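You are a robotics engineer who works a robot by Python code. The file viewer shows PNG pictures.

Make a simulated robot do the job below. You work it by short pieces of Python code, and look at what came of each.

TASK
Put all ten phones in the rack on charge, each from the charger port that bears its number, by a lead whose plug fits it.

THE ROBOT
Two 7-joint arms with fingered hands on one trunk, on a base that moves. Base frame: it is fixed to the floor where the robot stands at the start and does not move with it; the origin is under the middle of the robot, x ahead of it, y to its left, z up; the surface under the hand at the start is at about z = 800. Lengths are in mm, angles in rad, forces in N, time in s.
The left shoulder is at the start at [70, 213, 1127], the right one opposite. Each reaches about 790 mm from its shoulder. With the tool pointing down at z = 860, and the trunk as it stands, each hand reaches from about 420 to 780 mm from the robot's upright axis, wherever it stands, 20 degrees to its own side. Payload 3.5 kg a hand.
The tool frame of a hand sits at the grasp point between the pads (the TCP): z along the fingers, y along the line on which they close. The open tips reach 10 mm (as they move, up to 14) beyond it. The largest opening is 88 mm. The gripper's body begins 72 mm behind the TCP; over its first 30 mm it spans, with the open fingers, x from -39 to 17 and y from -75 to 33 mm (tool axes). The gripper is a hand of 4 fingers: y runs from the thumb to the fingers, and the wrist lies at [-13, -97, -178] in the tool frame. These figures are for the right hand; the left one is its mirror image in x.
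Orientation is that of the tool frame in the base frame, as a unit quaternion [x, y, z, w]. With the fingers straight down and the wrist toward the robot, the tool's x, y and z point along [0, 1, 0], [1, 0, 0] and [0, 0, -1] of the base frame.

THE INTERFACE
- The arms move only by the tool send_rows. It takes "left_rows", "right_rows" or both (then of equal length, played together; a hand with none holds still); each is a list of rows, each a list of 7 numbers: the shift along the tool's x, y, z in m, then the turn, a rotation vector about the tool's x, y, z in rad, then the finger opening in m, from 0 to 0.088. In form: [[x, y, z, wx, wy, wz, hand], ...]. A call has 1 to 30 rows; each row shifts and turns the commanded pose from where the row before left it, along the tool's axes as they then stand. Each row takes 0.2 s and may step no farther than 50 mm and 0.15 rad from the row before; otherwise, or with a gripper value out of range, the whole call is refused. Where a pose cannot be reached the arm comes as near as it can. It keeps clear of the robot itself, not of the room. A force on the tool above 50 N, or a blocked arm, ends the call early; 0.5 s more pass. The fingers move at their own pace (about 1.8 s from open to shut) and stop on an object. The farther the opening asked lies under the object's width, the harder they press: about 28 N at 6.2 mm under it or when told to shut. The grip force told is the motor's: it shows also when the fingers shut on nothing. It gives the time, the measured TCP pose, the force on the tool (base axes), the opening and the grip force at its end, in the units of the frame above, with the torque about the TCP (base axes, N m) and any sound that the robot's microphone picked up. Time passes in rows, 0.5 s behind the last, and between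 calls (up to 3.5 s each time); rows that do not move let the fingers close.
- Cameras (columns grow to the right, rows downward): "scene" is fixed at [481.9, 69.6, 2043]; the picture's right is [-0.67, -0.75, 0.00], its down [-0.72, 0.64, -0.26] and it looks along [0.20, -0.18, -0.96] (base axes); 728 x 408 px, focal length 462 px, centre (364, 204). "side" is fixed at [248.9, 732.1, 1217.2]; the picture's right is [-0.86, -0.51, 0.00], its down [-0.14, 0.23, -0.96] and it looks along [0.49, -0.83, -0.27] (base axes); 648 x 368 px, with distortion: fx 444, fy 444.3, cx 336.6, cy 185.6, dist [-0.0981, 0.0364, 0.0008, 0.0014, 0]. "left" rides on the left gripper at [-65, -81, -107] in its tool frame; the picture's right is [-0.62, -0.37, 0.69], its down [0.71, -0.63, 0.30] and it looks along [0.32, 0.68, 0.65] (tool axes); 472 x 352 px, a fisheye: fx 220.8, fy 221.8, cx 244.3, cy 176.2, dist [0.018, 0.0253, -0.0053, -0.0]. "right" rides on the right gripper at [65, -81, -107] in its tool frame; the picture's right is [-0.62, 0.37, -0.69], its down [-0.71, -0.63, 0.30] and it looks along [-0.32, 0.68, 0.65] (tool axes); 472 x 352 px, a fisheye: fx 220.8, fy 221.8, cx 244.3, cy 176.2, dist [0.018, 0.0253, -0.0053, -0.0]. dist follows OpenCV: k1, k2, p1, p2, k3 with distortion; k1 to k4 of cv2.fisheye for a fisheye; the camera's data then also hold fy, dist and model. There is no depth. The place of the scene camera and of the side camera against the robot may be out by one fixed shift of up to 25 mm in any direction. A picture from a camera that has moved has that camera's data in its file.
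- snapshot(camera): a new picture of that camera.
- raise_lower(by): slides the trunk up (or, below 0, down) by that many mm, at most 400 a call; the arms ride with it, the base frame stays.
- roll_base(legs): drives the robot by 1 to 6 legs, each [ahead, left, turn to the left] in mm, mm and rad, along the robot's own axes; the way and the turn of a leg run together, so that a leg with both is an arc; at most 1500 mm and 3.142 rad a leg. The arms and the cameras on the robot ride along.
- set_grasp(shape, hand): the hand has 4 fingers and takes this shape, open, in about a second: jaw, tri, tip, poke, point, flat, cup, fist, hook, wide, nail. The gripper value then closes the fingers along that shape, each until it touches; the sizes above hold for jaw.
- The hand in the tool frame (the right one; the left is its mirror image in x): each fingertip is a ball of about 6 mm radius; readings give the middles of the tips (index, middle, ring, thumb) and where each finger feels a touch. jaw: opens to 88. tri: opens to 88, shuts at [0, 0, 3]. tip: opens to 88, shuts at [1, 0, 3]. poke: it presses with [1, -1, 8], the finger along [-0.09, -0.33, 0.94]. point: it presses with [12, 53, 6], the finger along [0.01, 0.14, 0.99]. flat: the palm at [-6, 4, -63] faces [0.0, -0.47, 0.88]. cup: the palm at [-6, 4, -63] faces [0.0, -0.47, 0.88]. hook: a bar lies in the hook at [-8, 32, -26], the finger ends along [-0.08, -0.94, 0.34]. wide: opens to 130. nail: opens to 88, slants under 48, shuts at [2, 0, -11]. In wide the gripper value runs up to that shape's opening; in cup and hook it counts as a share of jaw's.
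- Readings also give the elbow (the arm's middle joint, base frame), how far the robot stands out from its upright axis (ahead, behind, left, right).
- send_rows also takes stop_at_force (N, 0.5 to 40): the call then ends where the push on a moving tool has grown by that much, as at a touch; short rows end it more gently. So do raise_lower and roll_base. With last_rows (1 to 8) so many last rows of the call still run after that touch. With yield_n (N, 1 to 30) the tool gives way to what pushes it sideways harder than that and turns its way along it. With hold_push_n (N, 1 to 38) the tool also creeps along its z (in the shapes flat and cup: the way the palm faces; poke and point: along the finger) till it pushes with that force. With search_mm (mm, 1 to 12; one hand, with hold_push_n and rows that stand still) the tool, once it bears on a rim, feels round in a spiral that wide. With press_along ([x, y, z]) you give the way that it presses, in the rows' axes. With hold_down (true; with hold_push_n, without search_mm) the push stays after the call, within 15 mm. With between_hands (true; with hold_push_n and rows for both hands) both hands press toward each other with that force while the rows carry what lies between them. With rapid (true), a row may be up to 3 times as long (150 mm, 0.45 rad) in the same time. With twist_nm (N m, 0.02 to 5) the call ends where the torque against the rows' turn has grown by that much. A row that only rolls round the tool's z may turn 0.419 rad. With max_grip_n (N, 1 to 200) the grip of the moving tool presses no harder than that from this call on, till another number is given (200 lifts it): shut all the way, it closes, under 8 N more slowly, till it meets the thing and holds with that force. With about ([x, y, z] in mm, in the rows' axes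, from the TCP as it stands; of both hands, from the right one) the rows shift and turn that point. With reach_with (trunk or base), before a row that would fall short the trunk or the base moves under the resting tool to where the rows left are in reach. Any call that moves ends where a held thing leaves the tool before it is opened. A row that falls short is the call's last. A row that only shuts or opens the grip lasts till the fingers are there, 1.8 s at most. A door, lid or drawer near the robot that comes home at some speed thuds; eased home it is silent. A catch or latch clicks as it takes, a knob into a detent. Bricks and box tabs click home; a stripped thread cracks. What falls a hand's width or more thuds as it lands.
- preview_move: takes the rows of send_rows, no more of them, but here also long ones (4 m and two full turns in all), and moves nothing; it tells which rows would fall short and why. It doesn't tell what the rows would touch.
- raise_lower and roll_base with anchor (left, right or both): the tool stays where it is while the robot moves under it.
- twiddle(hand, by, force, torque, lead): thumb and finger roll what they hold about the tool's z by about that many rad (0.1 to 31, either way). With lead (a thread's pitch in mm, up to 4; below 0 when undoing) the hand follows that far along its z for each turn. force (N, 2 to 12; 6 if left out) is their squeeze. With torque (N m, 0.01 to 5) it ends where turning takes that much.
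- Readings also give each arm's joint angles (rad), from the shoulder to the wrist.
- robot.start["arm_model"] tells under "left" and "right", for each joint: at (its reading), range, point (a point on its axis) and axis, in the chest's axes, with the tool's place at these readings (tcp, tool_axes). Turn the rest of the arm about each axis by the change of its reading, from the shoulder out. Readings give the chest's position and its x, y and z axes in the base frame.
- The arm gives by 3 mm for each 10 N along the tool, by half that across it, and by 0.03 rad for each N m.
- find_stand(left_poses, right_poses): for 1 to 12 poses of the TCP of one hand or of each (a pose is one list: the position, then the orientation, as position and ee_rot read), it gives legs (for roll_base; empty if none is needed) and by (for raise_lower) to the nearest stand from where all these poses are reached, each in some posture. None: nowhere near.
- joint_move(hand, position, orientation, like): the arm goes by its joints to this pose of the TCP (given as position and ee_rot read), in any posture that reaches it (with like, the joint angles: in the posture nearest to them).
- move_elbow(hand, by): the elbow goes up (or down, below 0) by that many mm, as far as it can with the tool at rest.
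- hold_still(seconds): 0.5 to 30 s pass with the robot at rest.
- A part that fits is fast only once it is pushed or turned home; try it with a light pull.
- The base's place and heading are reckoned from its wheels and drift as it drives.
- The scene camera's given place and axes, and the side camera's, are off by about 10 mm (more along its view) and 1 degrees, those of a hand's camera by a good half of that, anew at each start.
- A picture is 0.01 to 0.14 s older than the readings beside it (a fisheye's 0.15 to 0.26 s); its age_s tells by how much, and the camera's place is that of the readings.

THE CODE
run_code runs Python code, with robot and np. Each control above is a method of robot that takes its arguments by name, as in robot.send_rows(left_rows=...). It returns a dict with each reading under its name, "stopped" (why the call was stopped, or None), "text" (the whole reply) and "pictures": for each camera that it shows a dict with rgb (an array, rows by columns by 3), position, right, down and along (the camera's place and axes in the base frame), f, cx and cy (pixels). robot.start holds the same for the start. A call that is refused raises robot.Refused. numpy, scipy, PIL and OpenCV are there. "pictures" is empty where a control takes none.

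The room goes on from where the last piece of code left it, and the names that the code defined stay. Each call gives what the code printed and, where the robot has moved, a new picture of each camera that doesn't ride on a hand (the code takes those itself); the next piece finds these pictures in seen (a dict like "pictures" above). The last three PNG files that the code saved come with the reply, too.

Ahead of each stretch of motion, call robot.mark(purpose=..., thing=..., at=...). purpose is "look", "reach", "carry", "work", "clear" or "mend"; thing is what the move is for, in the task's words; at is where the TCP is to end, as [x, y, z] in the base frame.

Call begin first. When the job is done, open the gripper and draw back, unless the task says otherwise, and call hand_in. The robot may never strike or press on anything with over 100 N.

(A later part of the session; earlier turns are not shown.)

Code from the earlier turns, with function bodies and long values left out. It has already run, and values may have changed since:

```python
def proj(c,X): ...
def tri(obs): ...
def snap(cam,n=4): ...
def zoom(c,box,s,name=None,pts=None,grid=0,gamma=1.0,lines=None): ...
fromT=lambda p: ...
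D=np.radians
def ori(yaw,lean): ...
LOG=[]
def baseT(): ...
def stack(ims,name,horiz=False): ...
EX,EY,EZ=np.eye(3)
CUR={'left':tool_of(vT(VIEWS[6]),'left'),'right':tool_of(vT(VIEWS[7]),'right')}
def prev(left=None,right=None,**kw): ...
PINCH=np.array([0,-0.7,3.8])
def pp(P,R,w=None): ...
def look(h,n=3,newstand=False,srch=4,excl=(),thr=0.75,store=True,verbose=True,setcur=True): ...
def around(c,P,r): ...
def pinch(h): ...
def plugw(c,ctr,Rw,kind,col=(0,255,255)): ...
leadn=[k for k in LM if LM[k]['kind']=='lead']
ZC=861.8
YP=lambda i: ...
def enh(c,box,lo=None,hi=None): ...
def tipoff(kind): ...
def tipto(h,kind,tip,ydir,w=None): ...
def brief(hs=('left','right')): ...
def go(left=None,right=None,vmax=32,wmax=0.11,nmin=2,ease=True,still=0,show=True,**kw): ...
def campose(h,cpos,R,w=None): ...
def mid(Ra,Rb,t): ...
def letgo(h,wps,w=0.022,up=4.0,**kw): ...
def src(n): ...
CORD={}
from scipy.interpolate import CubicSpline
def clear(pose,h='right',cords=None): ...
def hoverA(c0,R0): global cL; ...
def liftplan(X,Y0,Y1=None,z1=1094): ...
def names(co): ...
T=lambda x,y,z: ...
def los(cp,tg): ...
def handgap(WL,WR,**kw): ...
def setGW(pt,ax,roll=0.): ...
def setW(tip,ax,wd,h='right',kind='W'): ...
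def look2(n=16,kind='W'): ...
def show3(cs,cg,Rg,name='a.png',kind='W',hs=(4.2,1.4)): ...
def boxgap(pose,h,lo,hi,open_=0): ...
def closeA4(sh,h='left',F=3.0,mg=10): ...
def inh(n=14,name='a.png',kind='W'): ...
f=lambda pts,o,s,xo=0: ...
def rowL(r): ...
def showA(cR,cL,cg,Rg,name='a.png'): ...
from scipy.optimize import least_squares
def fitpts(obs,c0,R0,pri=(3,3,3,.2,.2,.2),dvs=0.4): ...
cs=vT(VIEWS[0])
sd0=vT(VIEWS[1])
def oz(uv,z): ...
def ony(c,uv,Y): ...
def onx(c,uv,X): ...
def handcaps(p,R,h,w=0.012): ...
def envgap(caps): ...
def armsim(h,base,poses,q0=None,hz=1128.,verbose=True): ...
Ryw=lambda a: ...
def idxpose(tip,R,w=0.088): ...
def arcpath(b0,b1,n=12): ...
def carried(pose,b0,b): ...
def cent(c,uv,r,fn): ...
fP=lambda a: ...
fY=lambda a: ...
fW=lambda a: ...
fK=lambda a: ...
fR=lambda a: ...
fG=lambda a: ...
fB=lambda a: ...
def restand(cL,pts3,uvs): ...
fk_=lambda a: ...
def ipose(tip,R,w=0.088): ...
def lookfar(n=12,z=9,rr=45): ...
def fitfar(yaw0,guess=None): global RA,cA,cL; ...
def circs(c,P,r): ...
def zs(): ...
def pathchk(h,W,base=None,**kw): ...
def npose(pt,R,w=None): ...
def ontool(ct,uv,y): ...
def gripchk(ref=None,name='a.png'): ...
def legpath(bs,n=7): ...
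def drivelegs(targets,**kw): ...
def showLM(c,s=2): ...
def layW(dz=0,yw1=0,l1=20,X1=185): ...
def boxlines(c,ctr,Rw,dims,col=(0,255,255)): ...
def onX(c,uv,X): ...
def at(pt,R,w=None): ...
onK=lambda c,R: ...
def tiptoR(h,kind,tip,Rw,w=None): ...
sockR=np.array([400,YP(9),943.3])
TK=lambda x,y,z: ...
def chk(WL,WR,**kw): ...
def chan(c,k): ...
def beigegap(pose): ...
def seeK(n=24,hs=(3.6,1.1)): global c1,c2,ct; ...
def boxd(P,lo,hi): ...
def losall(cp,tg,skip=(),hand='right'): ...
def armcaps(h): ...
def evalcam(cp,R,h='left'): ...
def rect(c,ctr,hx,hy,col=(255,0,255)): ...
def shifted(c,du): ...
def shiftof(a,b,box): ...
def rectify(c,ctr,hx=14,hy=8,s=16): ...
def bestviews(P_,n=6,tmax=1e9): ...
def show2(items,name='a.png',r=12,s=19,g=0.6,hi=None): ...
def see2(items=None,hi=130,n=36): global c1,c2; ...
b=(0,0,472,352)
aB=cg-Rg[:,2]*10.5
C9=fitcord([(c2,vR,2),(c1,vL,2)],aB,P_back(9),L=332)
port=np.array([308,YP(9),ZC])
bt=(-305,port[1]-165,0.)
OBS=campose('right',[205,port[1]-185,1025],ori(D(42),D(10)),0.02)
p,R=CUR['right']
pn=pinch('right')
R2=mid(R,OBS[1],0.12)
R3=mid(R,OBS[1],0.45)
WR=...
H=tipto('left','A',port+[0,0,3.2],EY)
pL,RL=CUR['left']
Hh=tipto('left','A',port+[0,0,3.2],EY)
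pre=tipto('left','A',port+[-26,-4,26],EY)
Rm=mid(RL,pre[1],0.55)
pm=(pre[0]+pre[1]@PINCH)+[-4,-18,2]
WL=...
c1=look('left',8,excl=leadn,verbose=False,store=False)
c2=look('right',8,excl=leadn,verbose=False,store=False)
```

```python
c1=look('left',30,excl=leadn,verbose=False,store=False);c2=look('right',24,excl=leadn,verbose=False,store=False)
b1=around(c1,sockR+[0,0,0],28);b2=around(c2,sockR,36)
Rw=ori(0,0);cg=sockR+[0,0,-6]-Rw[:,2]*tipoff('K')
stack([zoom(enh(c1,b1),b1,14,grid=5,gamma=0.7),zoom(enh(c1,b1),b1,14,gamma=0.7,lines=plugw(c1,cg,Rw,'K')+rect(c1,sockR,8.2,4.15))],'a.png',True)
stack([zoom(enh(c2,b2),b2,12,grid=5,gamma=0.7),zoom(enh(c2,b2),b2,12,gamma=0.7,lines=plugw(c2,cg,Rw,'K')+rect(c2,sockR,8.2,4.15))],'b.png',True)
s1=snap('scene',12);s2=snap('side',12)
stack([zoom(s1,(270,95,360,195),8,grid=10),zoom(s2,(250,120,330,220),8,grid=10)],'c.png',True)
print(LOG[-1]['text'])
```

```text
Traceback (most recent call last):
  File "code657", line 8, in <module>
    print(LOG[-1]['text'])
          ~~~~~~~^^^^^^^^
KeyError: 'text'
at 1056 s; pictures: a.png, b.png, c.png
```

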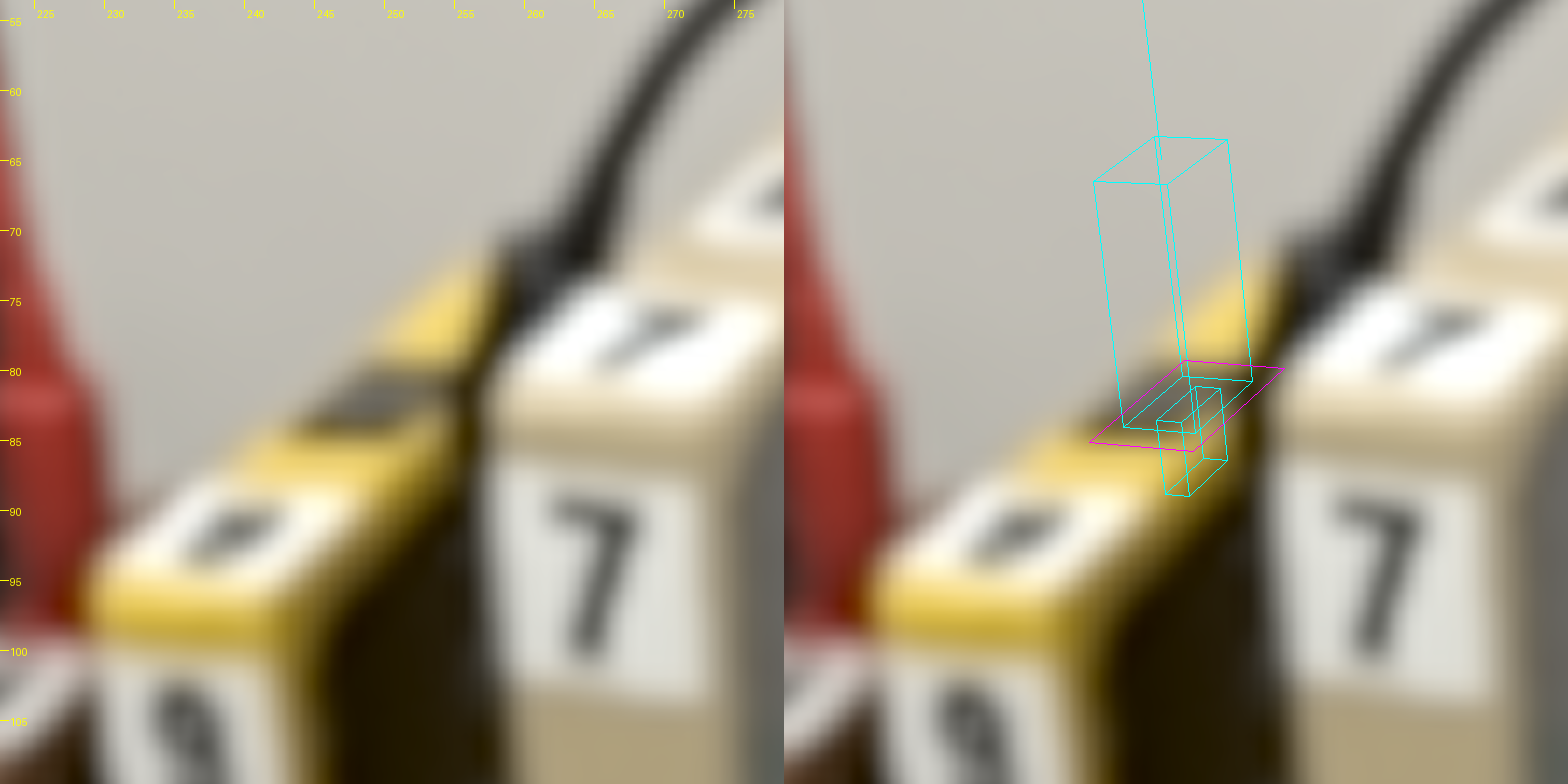

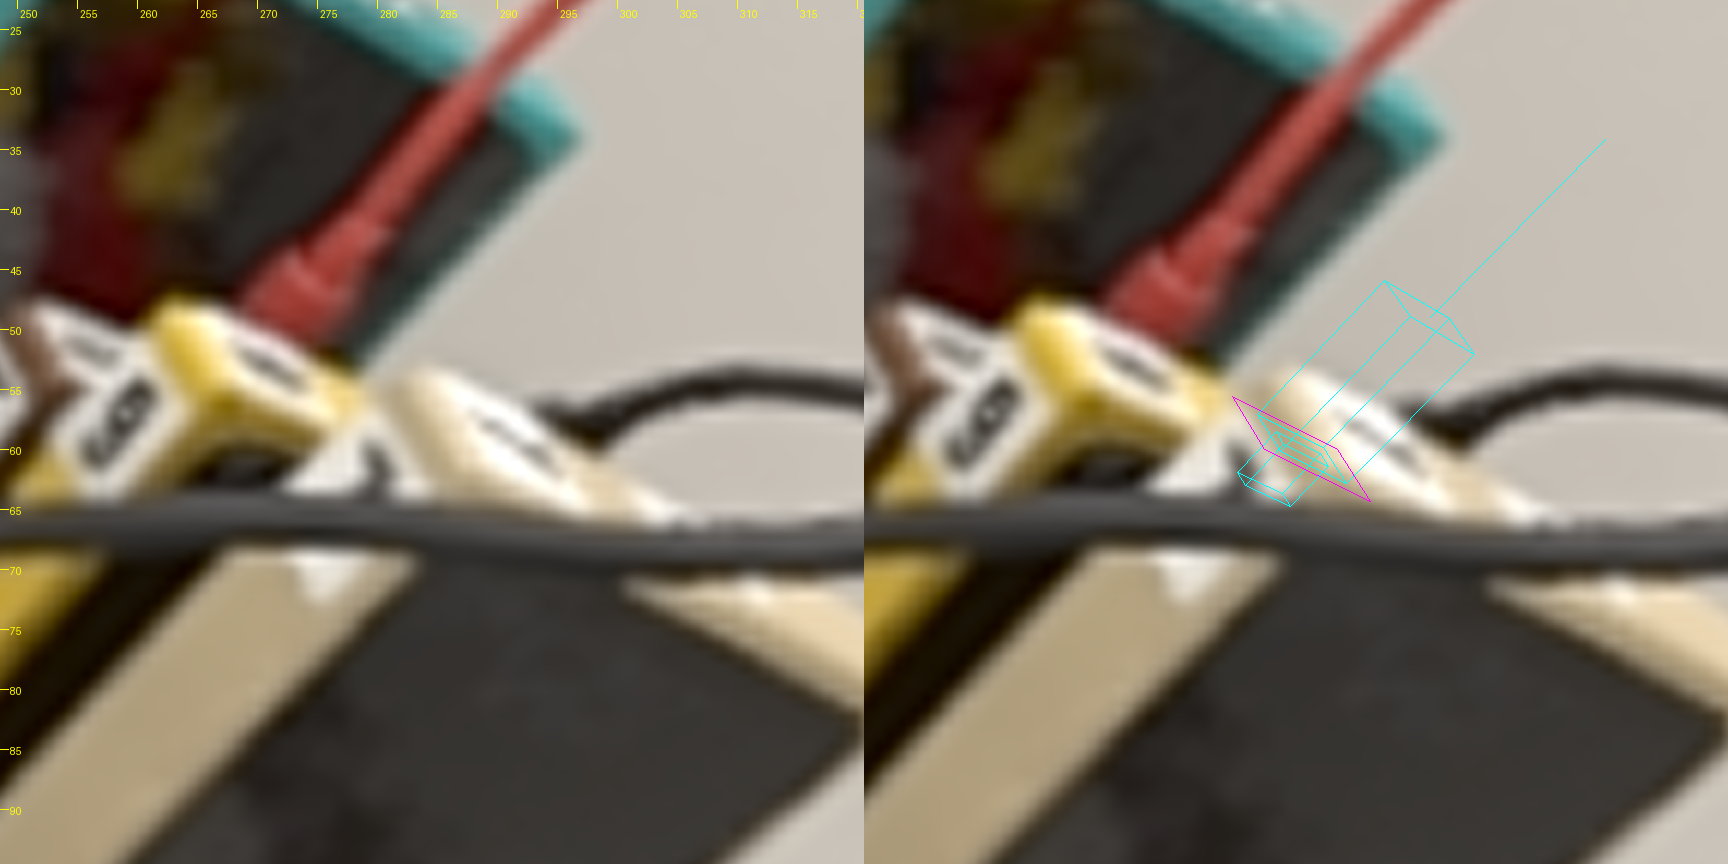

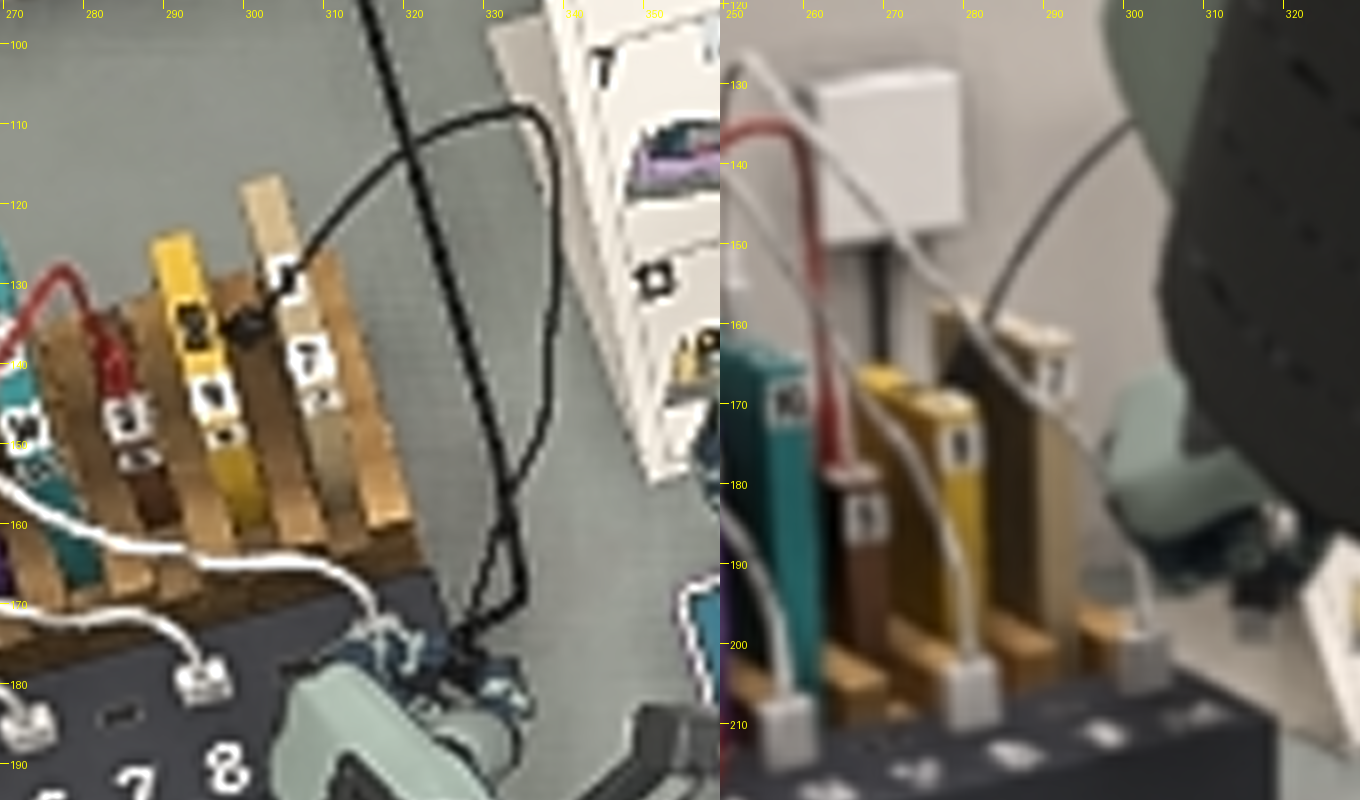

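```python
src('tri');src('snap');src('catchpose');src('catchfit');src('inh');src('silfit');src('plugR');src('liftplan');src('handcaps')
print(type(cs),type(sd0))
bb=(180,0,400,240)
stack([zoom(c1,bb,4,grid=20),zoom(c2,(170,20,440,130),3.5,grid=20)],'a.png',True)
```

```text
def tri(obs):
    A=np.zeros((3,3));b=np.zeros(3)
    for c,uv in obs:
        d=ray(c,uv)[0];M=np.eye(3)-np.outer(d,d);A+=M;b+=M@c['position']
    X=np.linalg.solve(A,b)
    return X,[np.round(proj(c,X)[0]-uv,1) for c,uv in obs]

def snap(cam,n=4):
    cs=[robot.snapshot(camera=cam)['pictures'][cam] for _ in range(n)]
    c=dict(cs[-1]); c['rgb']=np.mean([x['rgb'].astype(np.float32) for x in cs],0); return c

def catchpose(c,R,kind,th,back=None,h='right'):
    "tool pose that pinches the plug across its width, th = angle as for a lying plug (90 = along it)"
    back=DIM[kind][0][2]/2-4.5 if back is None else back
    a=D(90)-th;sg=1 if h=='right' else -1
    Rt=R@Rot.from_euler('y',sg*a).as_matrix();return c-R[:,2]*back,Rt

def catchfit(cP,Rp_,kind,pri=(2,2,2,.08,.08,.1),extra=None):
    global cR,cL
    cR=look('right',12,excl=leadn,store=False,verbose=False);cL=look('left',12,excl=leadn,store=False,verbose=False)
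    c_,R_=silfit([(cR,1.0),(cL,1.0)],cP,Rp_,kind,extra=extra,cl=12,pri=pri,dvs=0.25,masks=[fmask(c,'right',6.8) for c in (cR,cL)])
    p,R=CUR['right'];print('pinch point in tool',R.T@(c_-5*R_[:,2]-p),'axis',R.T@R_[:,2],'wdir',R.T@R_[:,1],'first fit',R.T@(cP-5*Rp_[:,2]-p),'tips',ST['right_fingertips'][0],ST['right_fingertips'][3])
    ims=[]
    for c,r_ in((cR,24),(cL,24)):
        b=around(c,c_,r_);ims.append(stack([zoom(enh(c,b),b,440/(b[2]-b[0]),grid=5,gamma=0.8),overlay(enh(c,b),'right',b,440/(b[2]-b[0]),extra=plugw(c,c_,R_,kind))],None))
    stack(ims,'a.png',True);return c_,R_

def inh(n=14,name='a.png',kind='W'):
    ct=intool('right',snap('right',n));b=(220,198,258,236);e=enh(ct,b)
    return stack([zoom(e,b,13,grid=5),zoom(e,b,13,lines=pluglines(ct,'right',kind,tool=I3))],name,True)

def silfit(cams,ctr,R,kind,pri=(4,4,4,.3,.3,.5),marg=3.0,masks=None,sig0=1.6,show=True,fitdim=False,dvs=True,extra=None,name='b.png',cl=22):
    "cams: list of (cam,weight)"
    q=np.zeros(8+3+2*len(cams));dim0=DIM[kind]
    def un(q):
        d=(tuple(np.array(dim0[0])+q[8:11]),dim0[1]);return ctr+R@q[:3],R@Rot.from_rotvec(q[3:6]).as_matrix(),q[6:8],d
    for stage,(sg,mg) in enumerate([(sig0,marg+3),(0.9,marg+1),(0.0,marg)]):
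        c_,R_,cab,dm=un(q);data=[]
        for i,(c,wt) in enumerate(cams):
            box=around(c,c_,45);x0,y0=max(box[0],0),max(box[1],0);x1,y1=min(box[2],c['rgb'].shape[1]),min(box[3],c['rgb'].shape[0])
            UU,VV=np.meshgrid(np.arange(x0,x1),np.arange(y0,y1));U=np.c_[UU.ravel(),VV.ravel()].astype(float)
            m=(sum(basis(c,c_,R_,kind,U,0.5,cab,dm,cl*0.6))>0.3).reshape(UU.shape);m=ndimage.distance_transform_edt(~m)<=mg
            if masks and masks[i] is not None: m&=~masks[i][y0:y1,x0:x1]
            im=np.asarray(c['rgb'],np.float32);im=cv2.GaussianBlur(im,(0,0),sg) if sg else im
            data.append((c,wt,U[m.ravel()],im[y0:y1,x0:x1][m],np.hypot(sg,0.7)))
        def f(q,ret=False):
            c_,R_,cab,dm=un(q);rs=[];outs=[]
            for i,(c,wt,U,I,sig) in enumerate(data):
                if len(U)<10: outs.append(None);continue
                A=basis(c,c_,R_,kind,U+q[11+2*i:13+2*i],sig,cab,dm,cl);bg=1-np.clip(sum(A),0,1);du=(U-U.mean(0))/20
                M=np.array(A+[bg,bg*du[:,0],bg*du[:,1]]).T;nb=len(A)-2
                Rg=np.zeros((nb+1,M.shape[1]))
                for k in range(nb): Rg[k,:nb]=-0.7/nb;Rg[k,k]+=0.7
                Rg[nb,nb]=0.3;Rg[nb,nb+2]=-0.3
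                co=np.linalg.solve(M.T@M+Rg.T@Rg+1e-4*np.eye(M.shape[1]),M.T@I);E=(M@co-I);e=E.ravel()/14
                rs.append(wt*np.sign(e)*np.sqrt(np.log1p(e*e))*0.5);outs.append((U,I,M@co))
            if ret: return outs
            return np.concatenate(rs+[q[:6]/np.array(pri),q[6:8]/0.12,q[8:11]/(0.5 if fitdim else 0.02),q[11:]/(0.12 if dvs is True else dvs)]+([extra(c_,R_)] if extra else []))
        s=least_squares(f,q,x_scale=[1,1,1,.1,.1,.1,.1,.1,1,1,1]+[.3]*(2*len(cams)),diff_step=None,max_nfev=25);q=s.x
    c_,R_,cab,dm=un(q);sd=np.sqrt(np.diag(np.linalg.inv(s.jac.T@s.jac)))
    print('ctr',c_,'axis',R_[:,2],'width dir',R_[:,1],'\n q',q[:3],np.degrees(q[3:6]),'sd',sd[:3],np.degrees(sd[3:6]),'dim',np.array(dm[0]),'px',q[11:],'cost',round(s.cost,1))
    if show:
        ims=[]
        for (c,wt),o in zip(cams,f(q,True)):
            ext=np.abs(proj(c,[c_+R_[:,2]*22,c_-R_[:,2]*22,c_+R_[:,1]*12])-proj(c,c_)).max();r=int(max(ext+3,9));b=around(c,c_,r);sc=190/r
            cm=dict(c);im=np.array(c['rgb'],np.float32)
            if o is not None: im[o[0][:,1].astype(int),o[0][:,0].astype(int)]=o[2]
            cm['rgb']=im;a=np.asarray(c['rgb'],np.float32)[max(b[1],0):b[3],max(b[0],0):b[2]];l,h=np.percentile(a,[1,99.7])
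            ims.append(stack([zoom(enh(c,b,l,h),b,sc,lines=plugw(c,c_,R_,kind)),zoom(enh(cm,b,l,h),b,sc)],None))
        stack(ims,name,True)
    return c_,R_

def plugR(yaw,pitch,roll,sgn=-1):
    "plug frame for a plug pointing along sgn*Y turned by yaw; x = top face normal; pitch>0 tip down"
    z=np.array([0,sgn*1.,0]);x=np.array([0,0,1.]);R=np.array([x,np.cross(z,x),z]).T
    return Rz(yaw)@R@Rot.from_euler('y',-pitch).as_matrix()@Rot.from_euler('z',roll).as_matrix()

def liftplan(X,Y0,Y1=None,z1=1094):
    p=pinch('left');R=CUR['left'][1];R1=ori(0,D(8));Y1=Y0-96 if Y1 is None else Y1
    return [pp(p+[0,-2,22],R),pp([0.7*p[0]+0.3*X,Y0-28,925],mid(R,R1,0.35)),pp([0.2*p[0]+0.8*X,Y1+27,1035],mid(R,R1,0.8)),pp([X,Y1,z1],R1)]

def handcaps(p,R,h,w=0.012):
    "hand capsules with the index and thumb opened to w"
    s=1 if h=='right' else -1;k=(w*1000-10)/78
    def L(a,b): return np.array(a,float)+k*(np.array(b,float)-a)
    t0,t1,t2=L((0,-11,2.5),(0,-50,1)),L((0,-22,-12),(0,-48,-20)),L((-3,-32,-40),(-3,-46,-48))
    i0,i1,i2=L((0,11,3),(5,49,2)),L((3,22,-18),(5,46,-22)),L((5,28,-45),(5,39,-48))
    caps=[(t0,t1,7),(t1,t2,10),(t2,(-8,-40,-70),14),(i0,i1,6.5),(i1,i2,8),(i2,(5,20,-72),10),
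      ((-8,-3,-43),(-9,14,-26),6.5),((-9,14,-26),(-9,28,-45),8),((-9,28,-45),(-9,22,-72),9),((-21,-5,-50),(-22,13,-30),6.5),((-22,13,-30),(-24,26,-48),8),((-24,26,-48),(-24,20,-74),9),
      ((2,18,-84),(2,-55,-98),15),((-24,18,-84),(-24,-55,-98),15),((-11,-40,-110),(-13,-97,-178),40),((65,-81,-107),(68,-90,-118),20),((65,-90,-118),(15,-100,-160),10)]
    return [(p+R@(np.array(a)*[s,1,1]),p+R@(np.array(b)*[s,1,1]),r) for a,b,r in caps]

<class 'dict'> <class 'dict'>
at 1056 s; pictures: a.png
```

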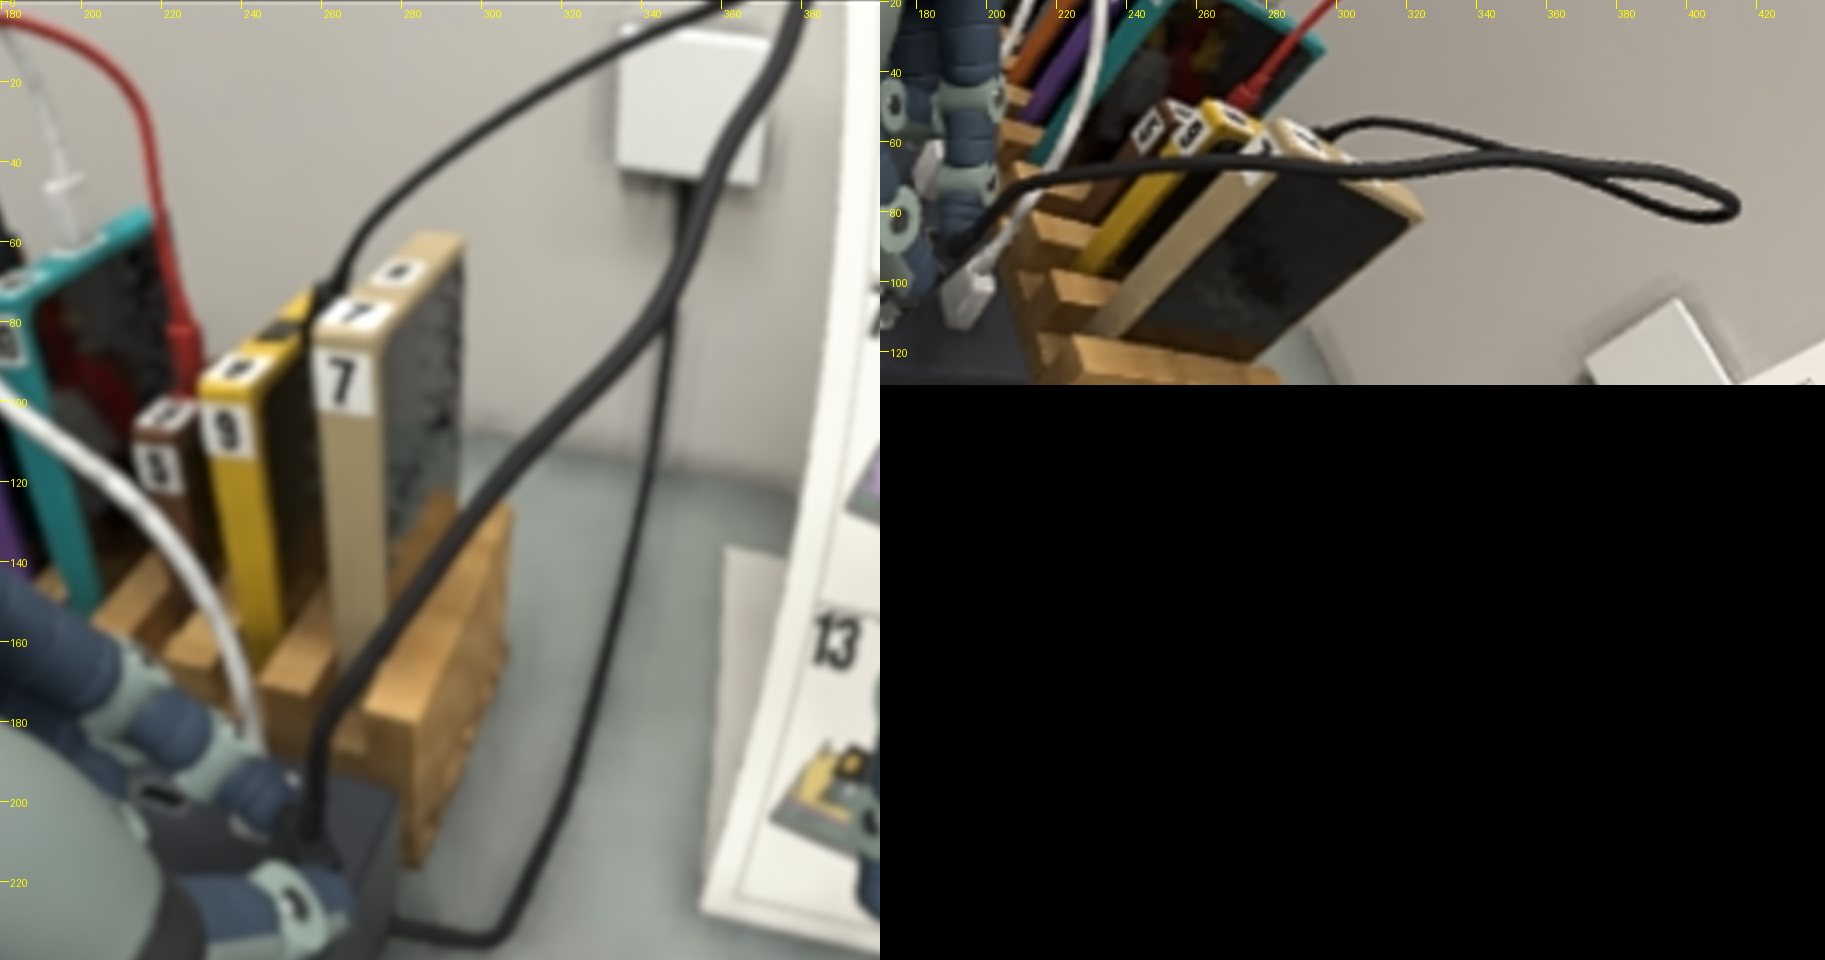

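```python
S1=dict(cs);S1['rgb']=s1['rgb'];S2=dict(sd0);S2['rgb']=s2['rgb']
Pb,e=tri([(c1,(263.5,70.5)),(c2,(297.5,57.5)),(S1,(301.5,134.5)),(S2,(281.5,162))]);print(Pb,e)
def fitfree(views,a,b,init,N=18,L=332,smooth=9):
    t=np.linspace(0,1,N);s=np.r_[0,np.cumsum(np.linalg.norm(np.diff(init,axis=0),axis=1))];init=np.c_[[np.interp(t,s/s[-1],init[:,k]) for k in range(3)]].T
    td=np.linspace(0,1,120)
    def curve(q): P=np.vstack([a,q.reshape(-1,3),b]);return P,CubicSpline(t,P)(td)
    def f(q):
        P,C=curve(q);rs=[]
        for c,pts,sg in views:
            U=proj(c,C);d=np.array(pts,float)[:,None]-U[None,:-1];e=np.diff(U,axis=0);s=np.clip((d*e).sum(-1)/((e*e).sum(-1)+1e-9),0,1);dd=np.linalg.norm(d-s[...,None]*e,axis=2).min(1);rs.append(dd/sg)
        seg=np.linalg.norm(np.diff(P,axis=0),axis=1)
        return np.concatenate(rs+[(seg-L/(N-1))/2.5,np.diff(P,2,axis=0).ravel()/smooth])
    s=least_squares(f,init[1:-1].ravel(),max_nfev=80);P,C=curve(s.x);print('cost',round(s.cost,1),'len',np.linalg.norm(np.diff(C,axis=0),axis=1).sum().round());return C
vL=[(258,200),(259,183),(270,163),(290,137),(310,114),(335,88),(347,68),(358,43),(372,17),(378,2),(357,1),(335,10),(310,24),(288,39),(272,54),(266,64)]
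vR=[(197,85),(208,73),(225,69),(260,66),(290,67),(315,68),(345,64),(370,67),(393,69),(407,73),(414,79),(405,81),(390,78),(372,70),(340,61),(320,56),(309,54.5),(302,56)]
vS=[(328,173),(331,163),(336,152),(338.5,140),(339,125),(338.5,113),(335,108.5),(328,109.5),(320,114),(312,121),(306,129)]
vD=[(283,159),(288,149),(294,141),(301,135)]
ap,e=tri([(c2,(414,79)),(S1,(337,109.5))]);print(ap,e)
C9=fitfree([(c1,vL,1.5),(c2,vR,1.5),(S1,vS,0.8),(S2,vD,1)],aB,Pb,np.array([aB,(aB+ap)/2+[0,0,5],ap,(ap+Pb)/2+[0,0,10],Pb]))
print(C9[::6].round())
stack([zoom(c1,bb,3,lines=[proj(c1,C9)]),zoom(c2,(170,20,440,130),2.5,lines=[proj(c2,C9)]),zoom(S1,(280,95,350,195),7,lines=[proj(S1,C9)])],'a.png',True)
```

```text
[ 391.23 -338.37  960.04] [array([0.1, 0.7]), array([-1.1,  0.3]), array([-0.2, -0.2]), array([ 0.1, -0.6])]
[ 393.63 -436.03 1039.85] [array([0.2, 0.2]), array([-0.1,  0.1])]
cost 24.0 len 329.0
[[ 280. -374.  911.]
 [ 285. -377.  927.]
 [ 289. -381.  942.]
 [ 298. -388.  954.]
 [ 306. -398.  966.]
 [ 314. -406.  978.]
 [ 324. -414.  989.]
 [ 333. -419. 1002.]
 [ 345. -423. 1014.]
 [ 358. -429. 1020.]
 [ 373. -431. 1025.]
 [ 387. -436. 1033.]
 [ 396. -435. 1040.]
 [ 401. -420. 1035.]
 [ 405. -411. 1022.]
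 [ 407. -396. 1014.]
 [ 405. -382. 1005.]
 [ 401. -369.  994.]
 [ 396. -356.  984.]
 [ 391. -345.  972.]]
at 1056 s; pictures: a.png
```

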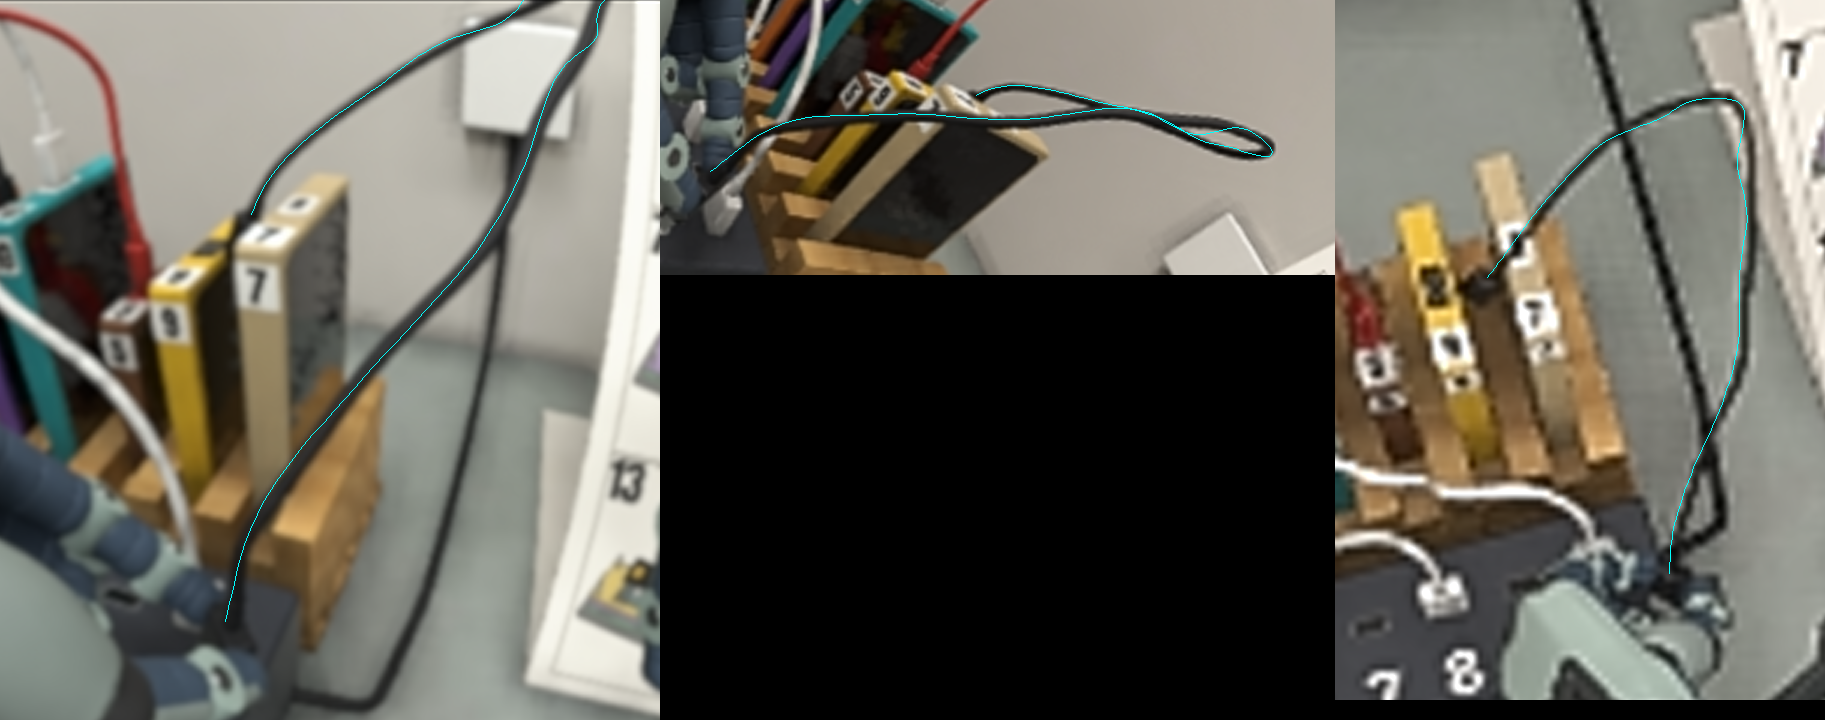

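```python
CORD[9]=C9
p,R=CUR['left']
Wl=[(p+[0,3,48],R,None)]
robot.mark(purpose='mend',thing='black lead: lift its small plug out of the gap between the phones',at=fromT(Wl[-1][0]).tolist())
r=go(left=Wl,vmax=9,still=3)
c1=look('left',16,excl=leadn,verbose=False,store=False);c2=look('right',12,excl=leadn,verbose=False,store=False)
S1['rgb']=snap('scene',10)['rgb'];S2['rgb']=snap('side',10)['rgb']
stack([zoom(c1,(180,0,400,200),4,grid=20),zoom(c2,(220,0,470,200),4,grid=20)],'a.png',True)
stack([zoom(S1,(270,85,360,185),8,grid=10),zoom(S2,(250,100,330,200),8,grid=10)],'c.png',True)
```

```text
t 1058.1 stopped: None []
  left T [ 279.8 -367.2  956.2] F [0.1 0.2 0.4] w 9.3 g 6.8 q [ 2.16 -0.16  0.91  1.71  1.11  0.38  1.37]  [[-1.5, 8.2, 2.8], -, -, [1.6, -8.1, 2.7]]
at 1058 s; pictures: scene, side, a.png, c.png
```

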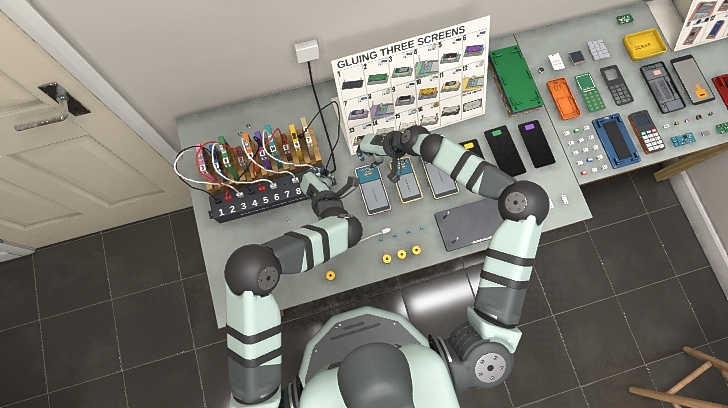

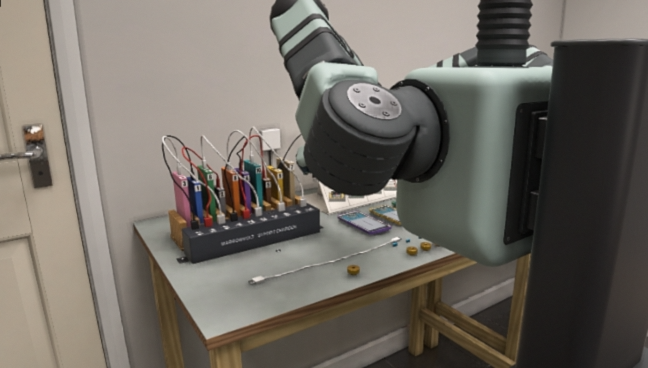

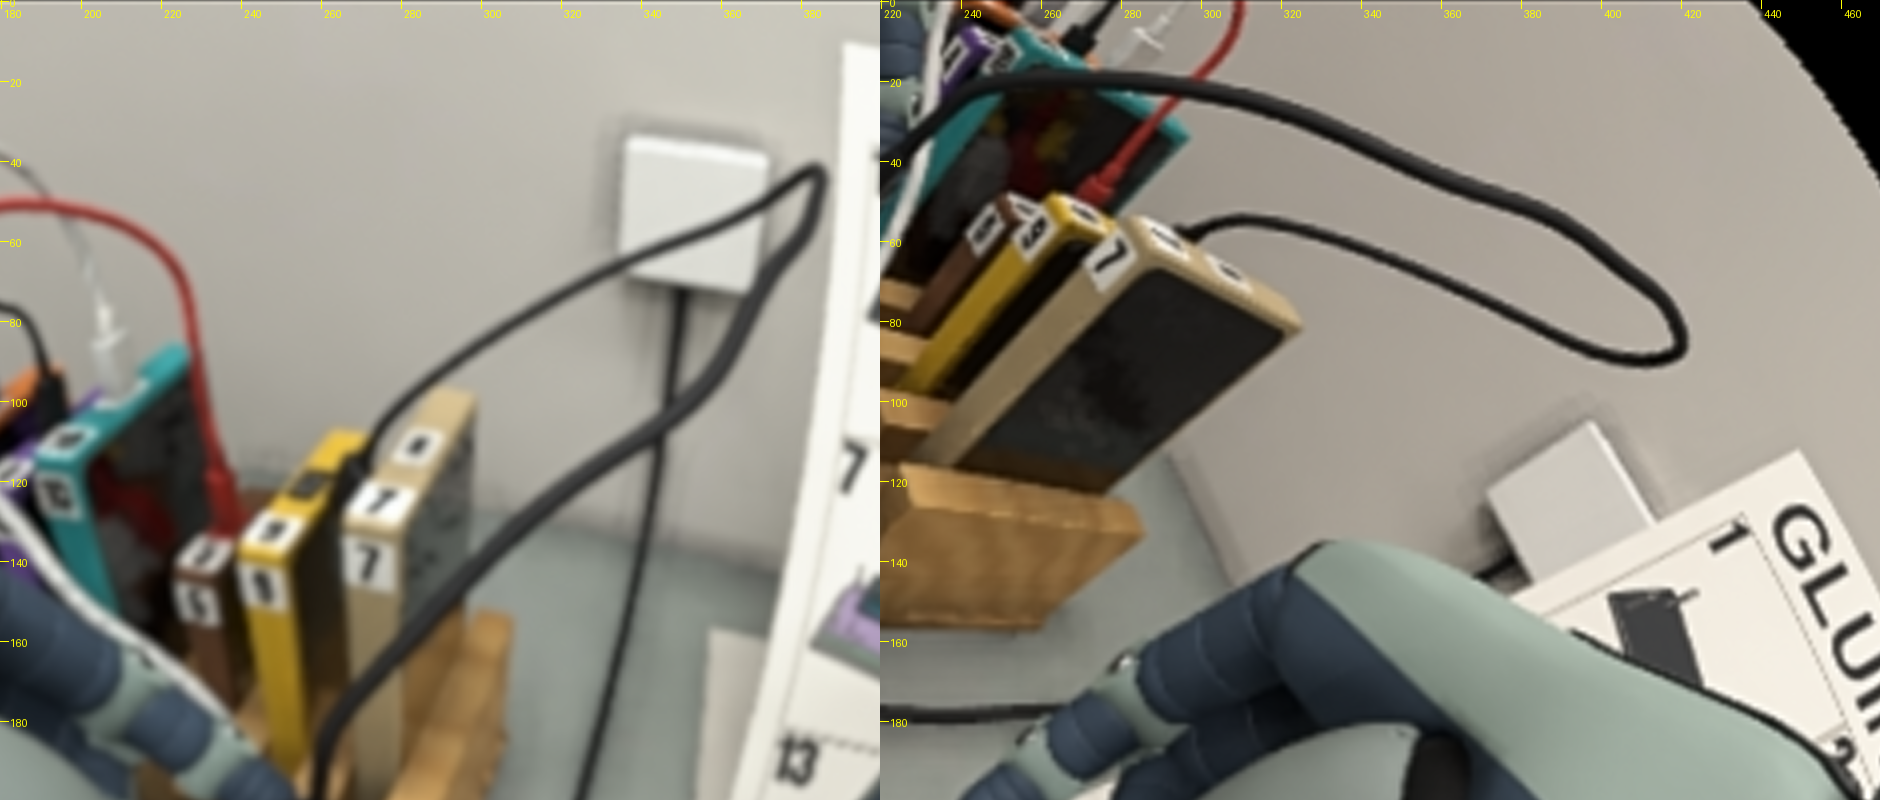

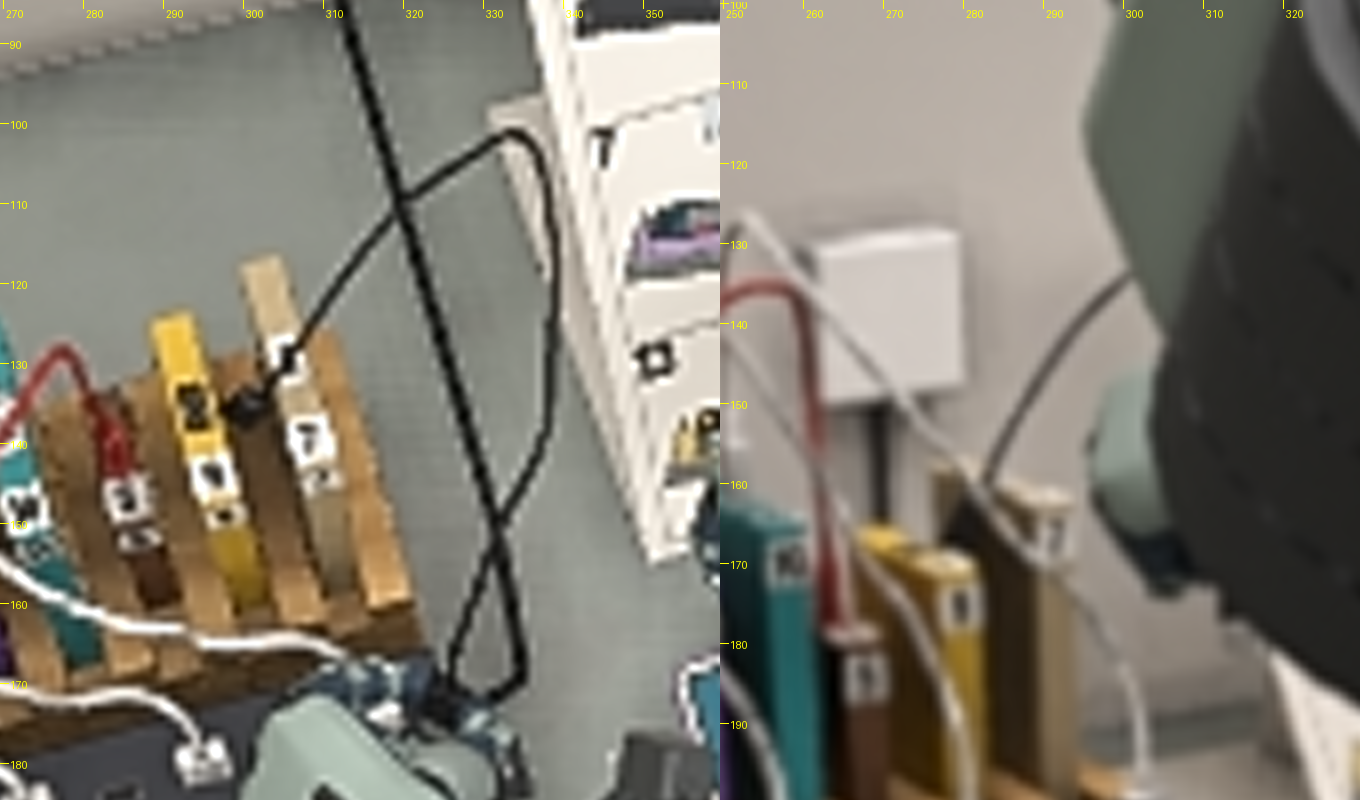

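```python
c1=look('left',50,excl=leadn,verbose=False,store=False)
b1=(250,98,286,142)
S1['rgb']=snap('scene',40)['rgb'];S2['rgb']=snap('side',40)['rgb']
b3=(290,124,312,146);b4=(270,155,292,182)
Lp=lambda c:rect(c,sockR,8.2,4.15)+rect(c,sockR,31,6.4,(0,255,0))+rect(c,np.array([400,YP(10),961.4]),37,5.6,(0,255,0))
stack([zoom(enh(c1,b1,lo=10,hi=90),b1,18,grid=5),zoom(enh(c1,b1),b1,18,gamma=0.6,lines=Lp(c1))],'a.png',True)
stack([zoom(enh(S1,b3,lo=0,hi=130),b3,24,grid=5),zoom(enh(S1,b3),b3,24,lines=Lp(S1)),zoom(enh(S2,b4,lo=10,hi=110),b4,20,grid=5),zoom(enh(S2,b4),b4,20,lines=Lp(S2))],'b.png',True)
```

```text
at 1058 s; pictures: a.png, b.png
```

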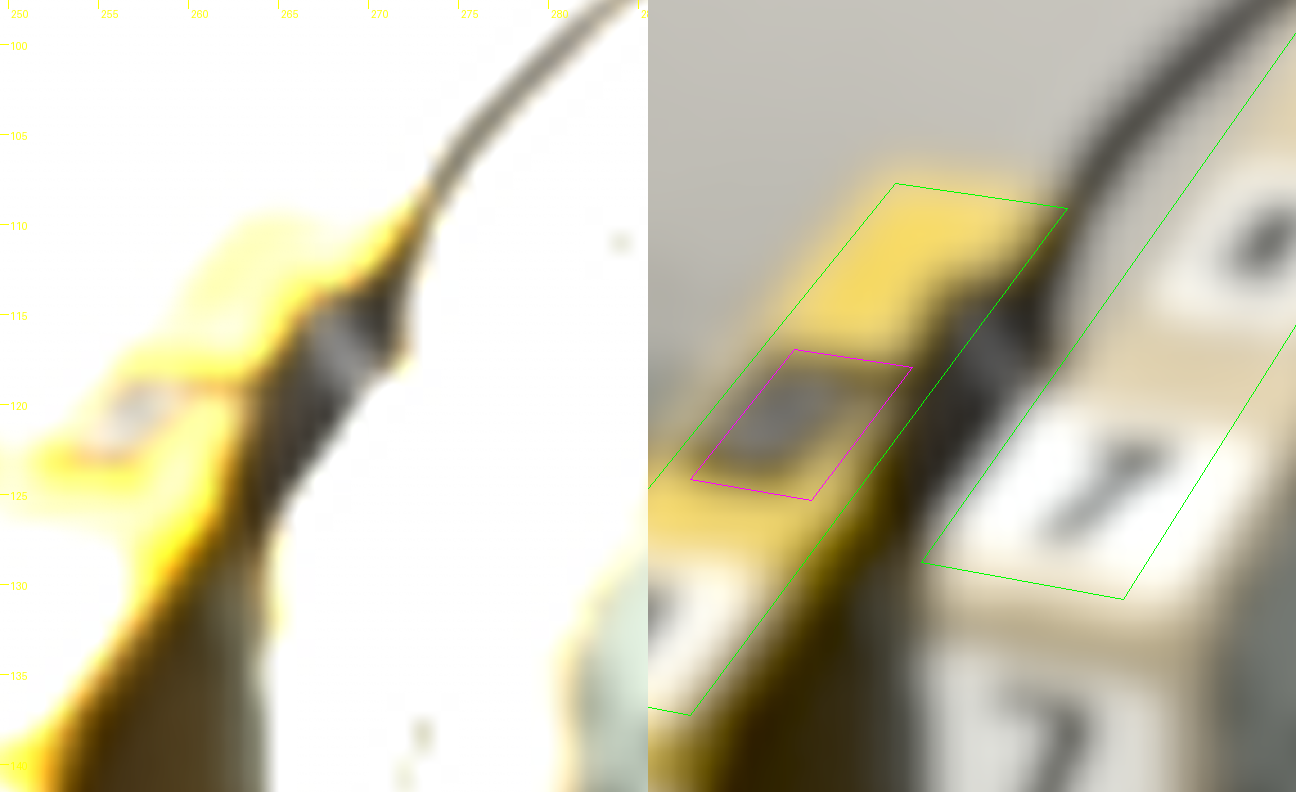

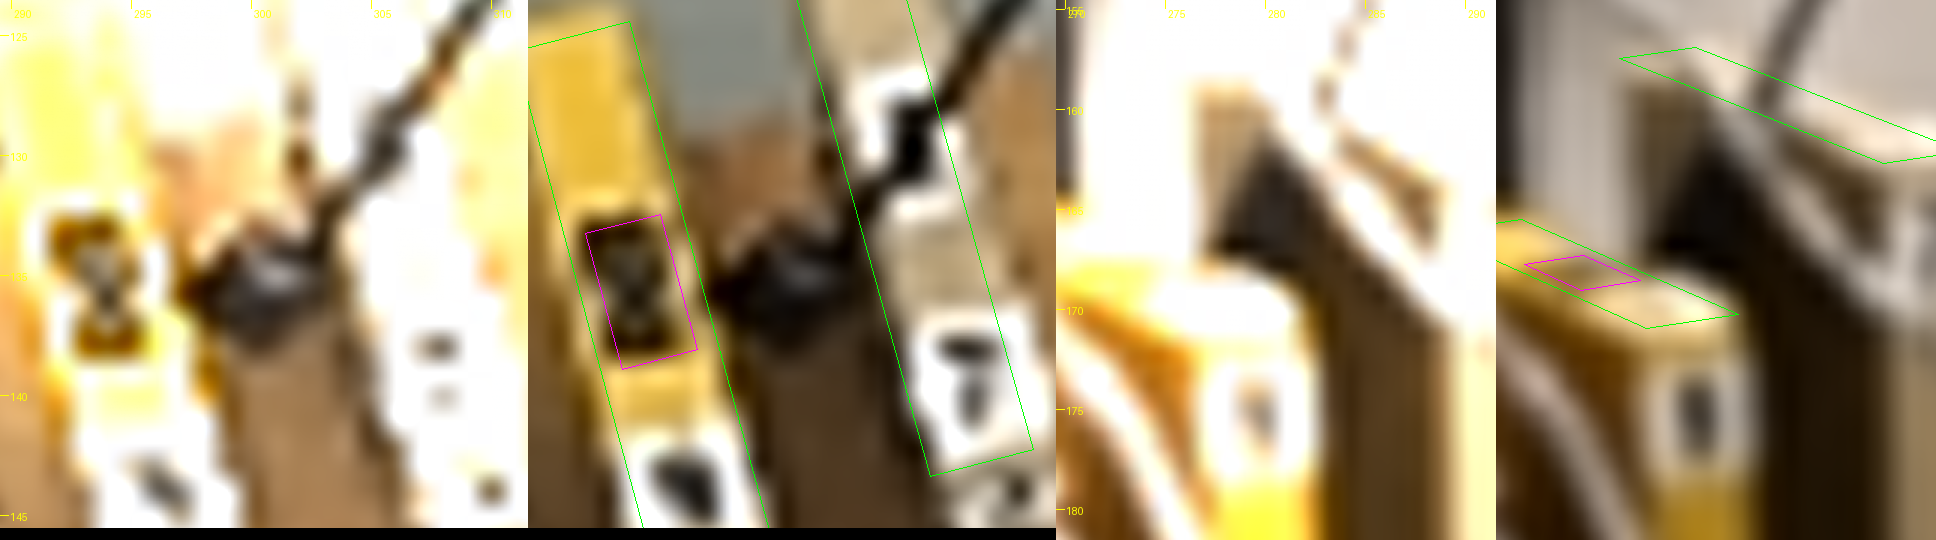

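```python
p,R=CUR['left']
Wl=[(p+[0,-12,85],R,None)]
prev(Wl);prev([(p+[0,-30,160],R,None)])
robot.mark(purpose='mend',thing='black lead: lift its small plug out of the gap between the phones',at=fromT(Wl[-1][0]).tolist())
r=go(left=Wl,vmax=11,still=3)
def see4(bl=(150,40,420,260),br=(220,0,470,200),bs=(270,75,370,195)):
    global c1,c2
    c1=look('left',12,excl=leadn,verbose=False,store=False);c2=look('right',10,excl=leadn,verbose=False,store=False)
    S1['rgb']=snap('scene',10)['rgb'];S2['rgb']=snap('side',10)['rgb']
    stack([zoom(c1,bl,900/(bl[2]-bl[0]),grid=20),zoom(c2,br,900/(br[2]-br[0]),grid=20)],'a.png',True)
    stack([zoom(S1,bs,700/(bs[3]-bs[1]),grid=10),zoom(S2,(240,100,360,240),5,grid=10)],'c.png',True)
see4()
```

```text
5 ['every row is in reach']
7 ['every row is in reach']
t 1060.8 stopped: None []
  left T [ 279.  -377.4 1041.8] F [-0.4  0.1 -0.2] w 9.3 g 7.2 q [ 2.33 -0.12  1.02  1.67  1.15  0.19  1.27]  [[-1.5, 7.7, 2.9], -, -, [1.9, -7.7, 3.1]]
at 1061 s; pictures: scene, side, a.png, c.png
```

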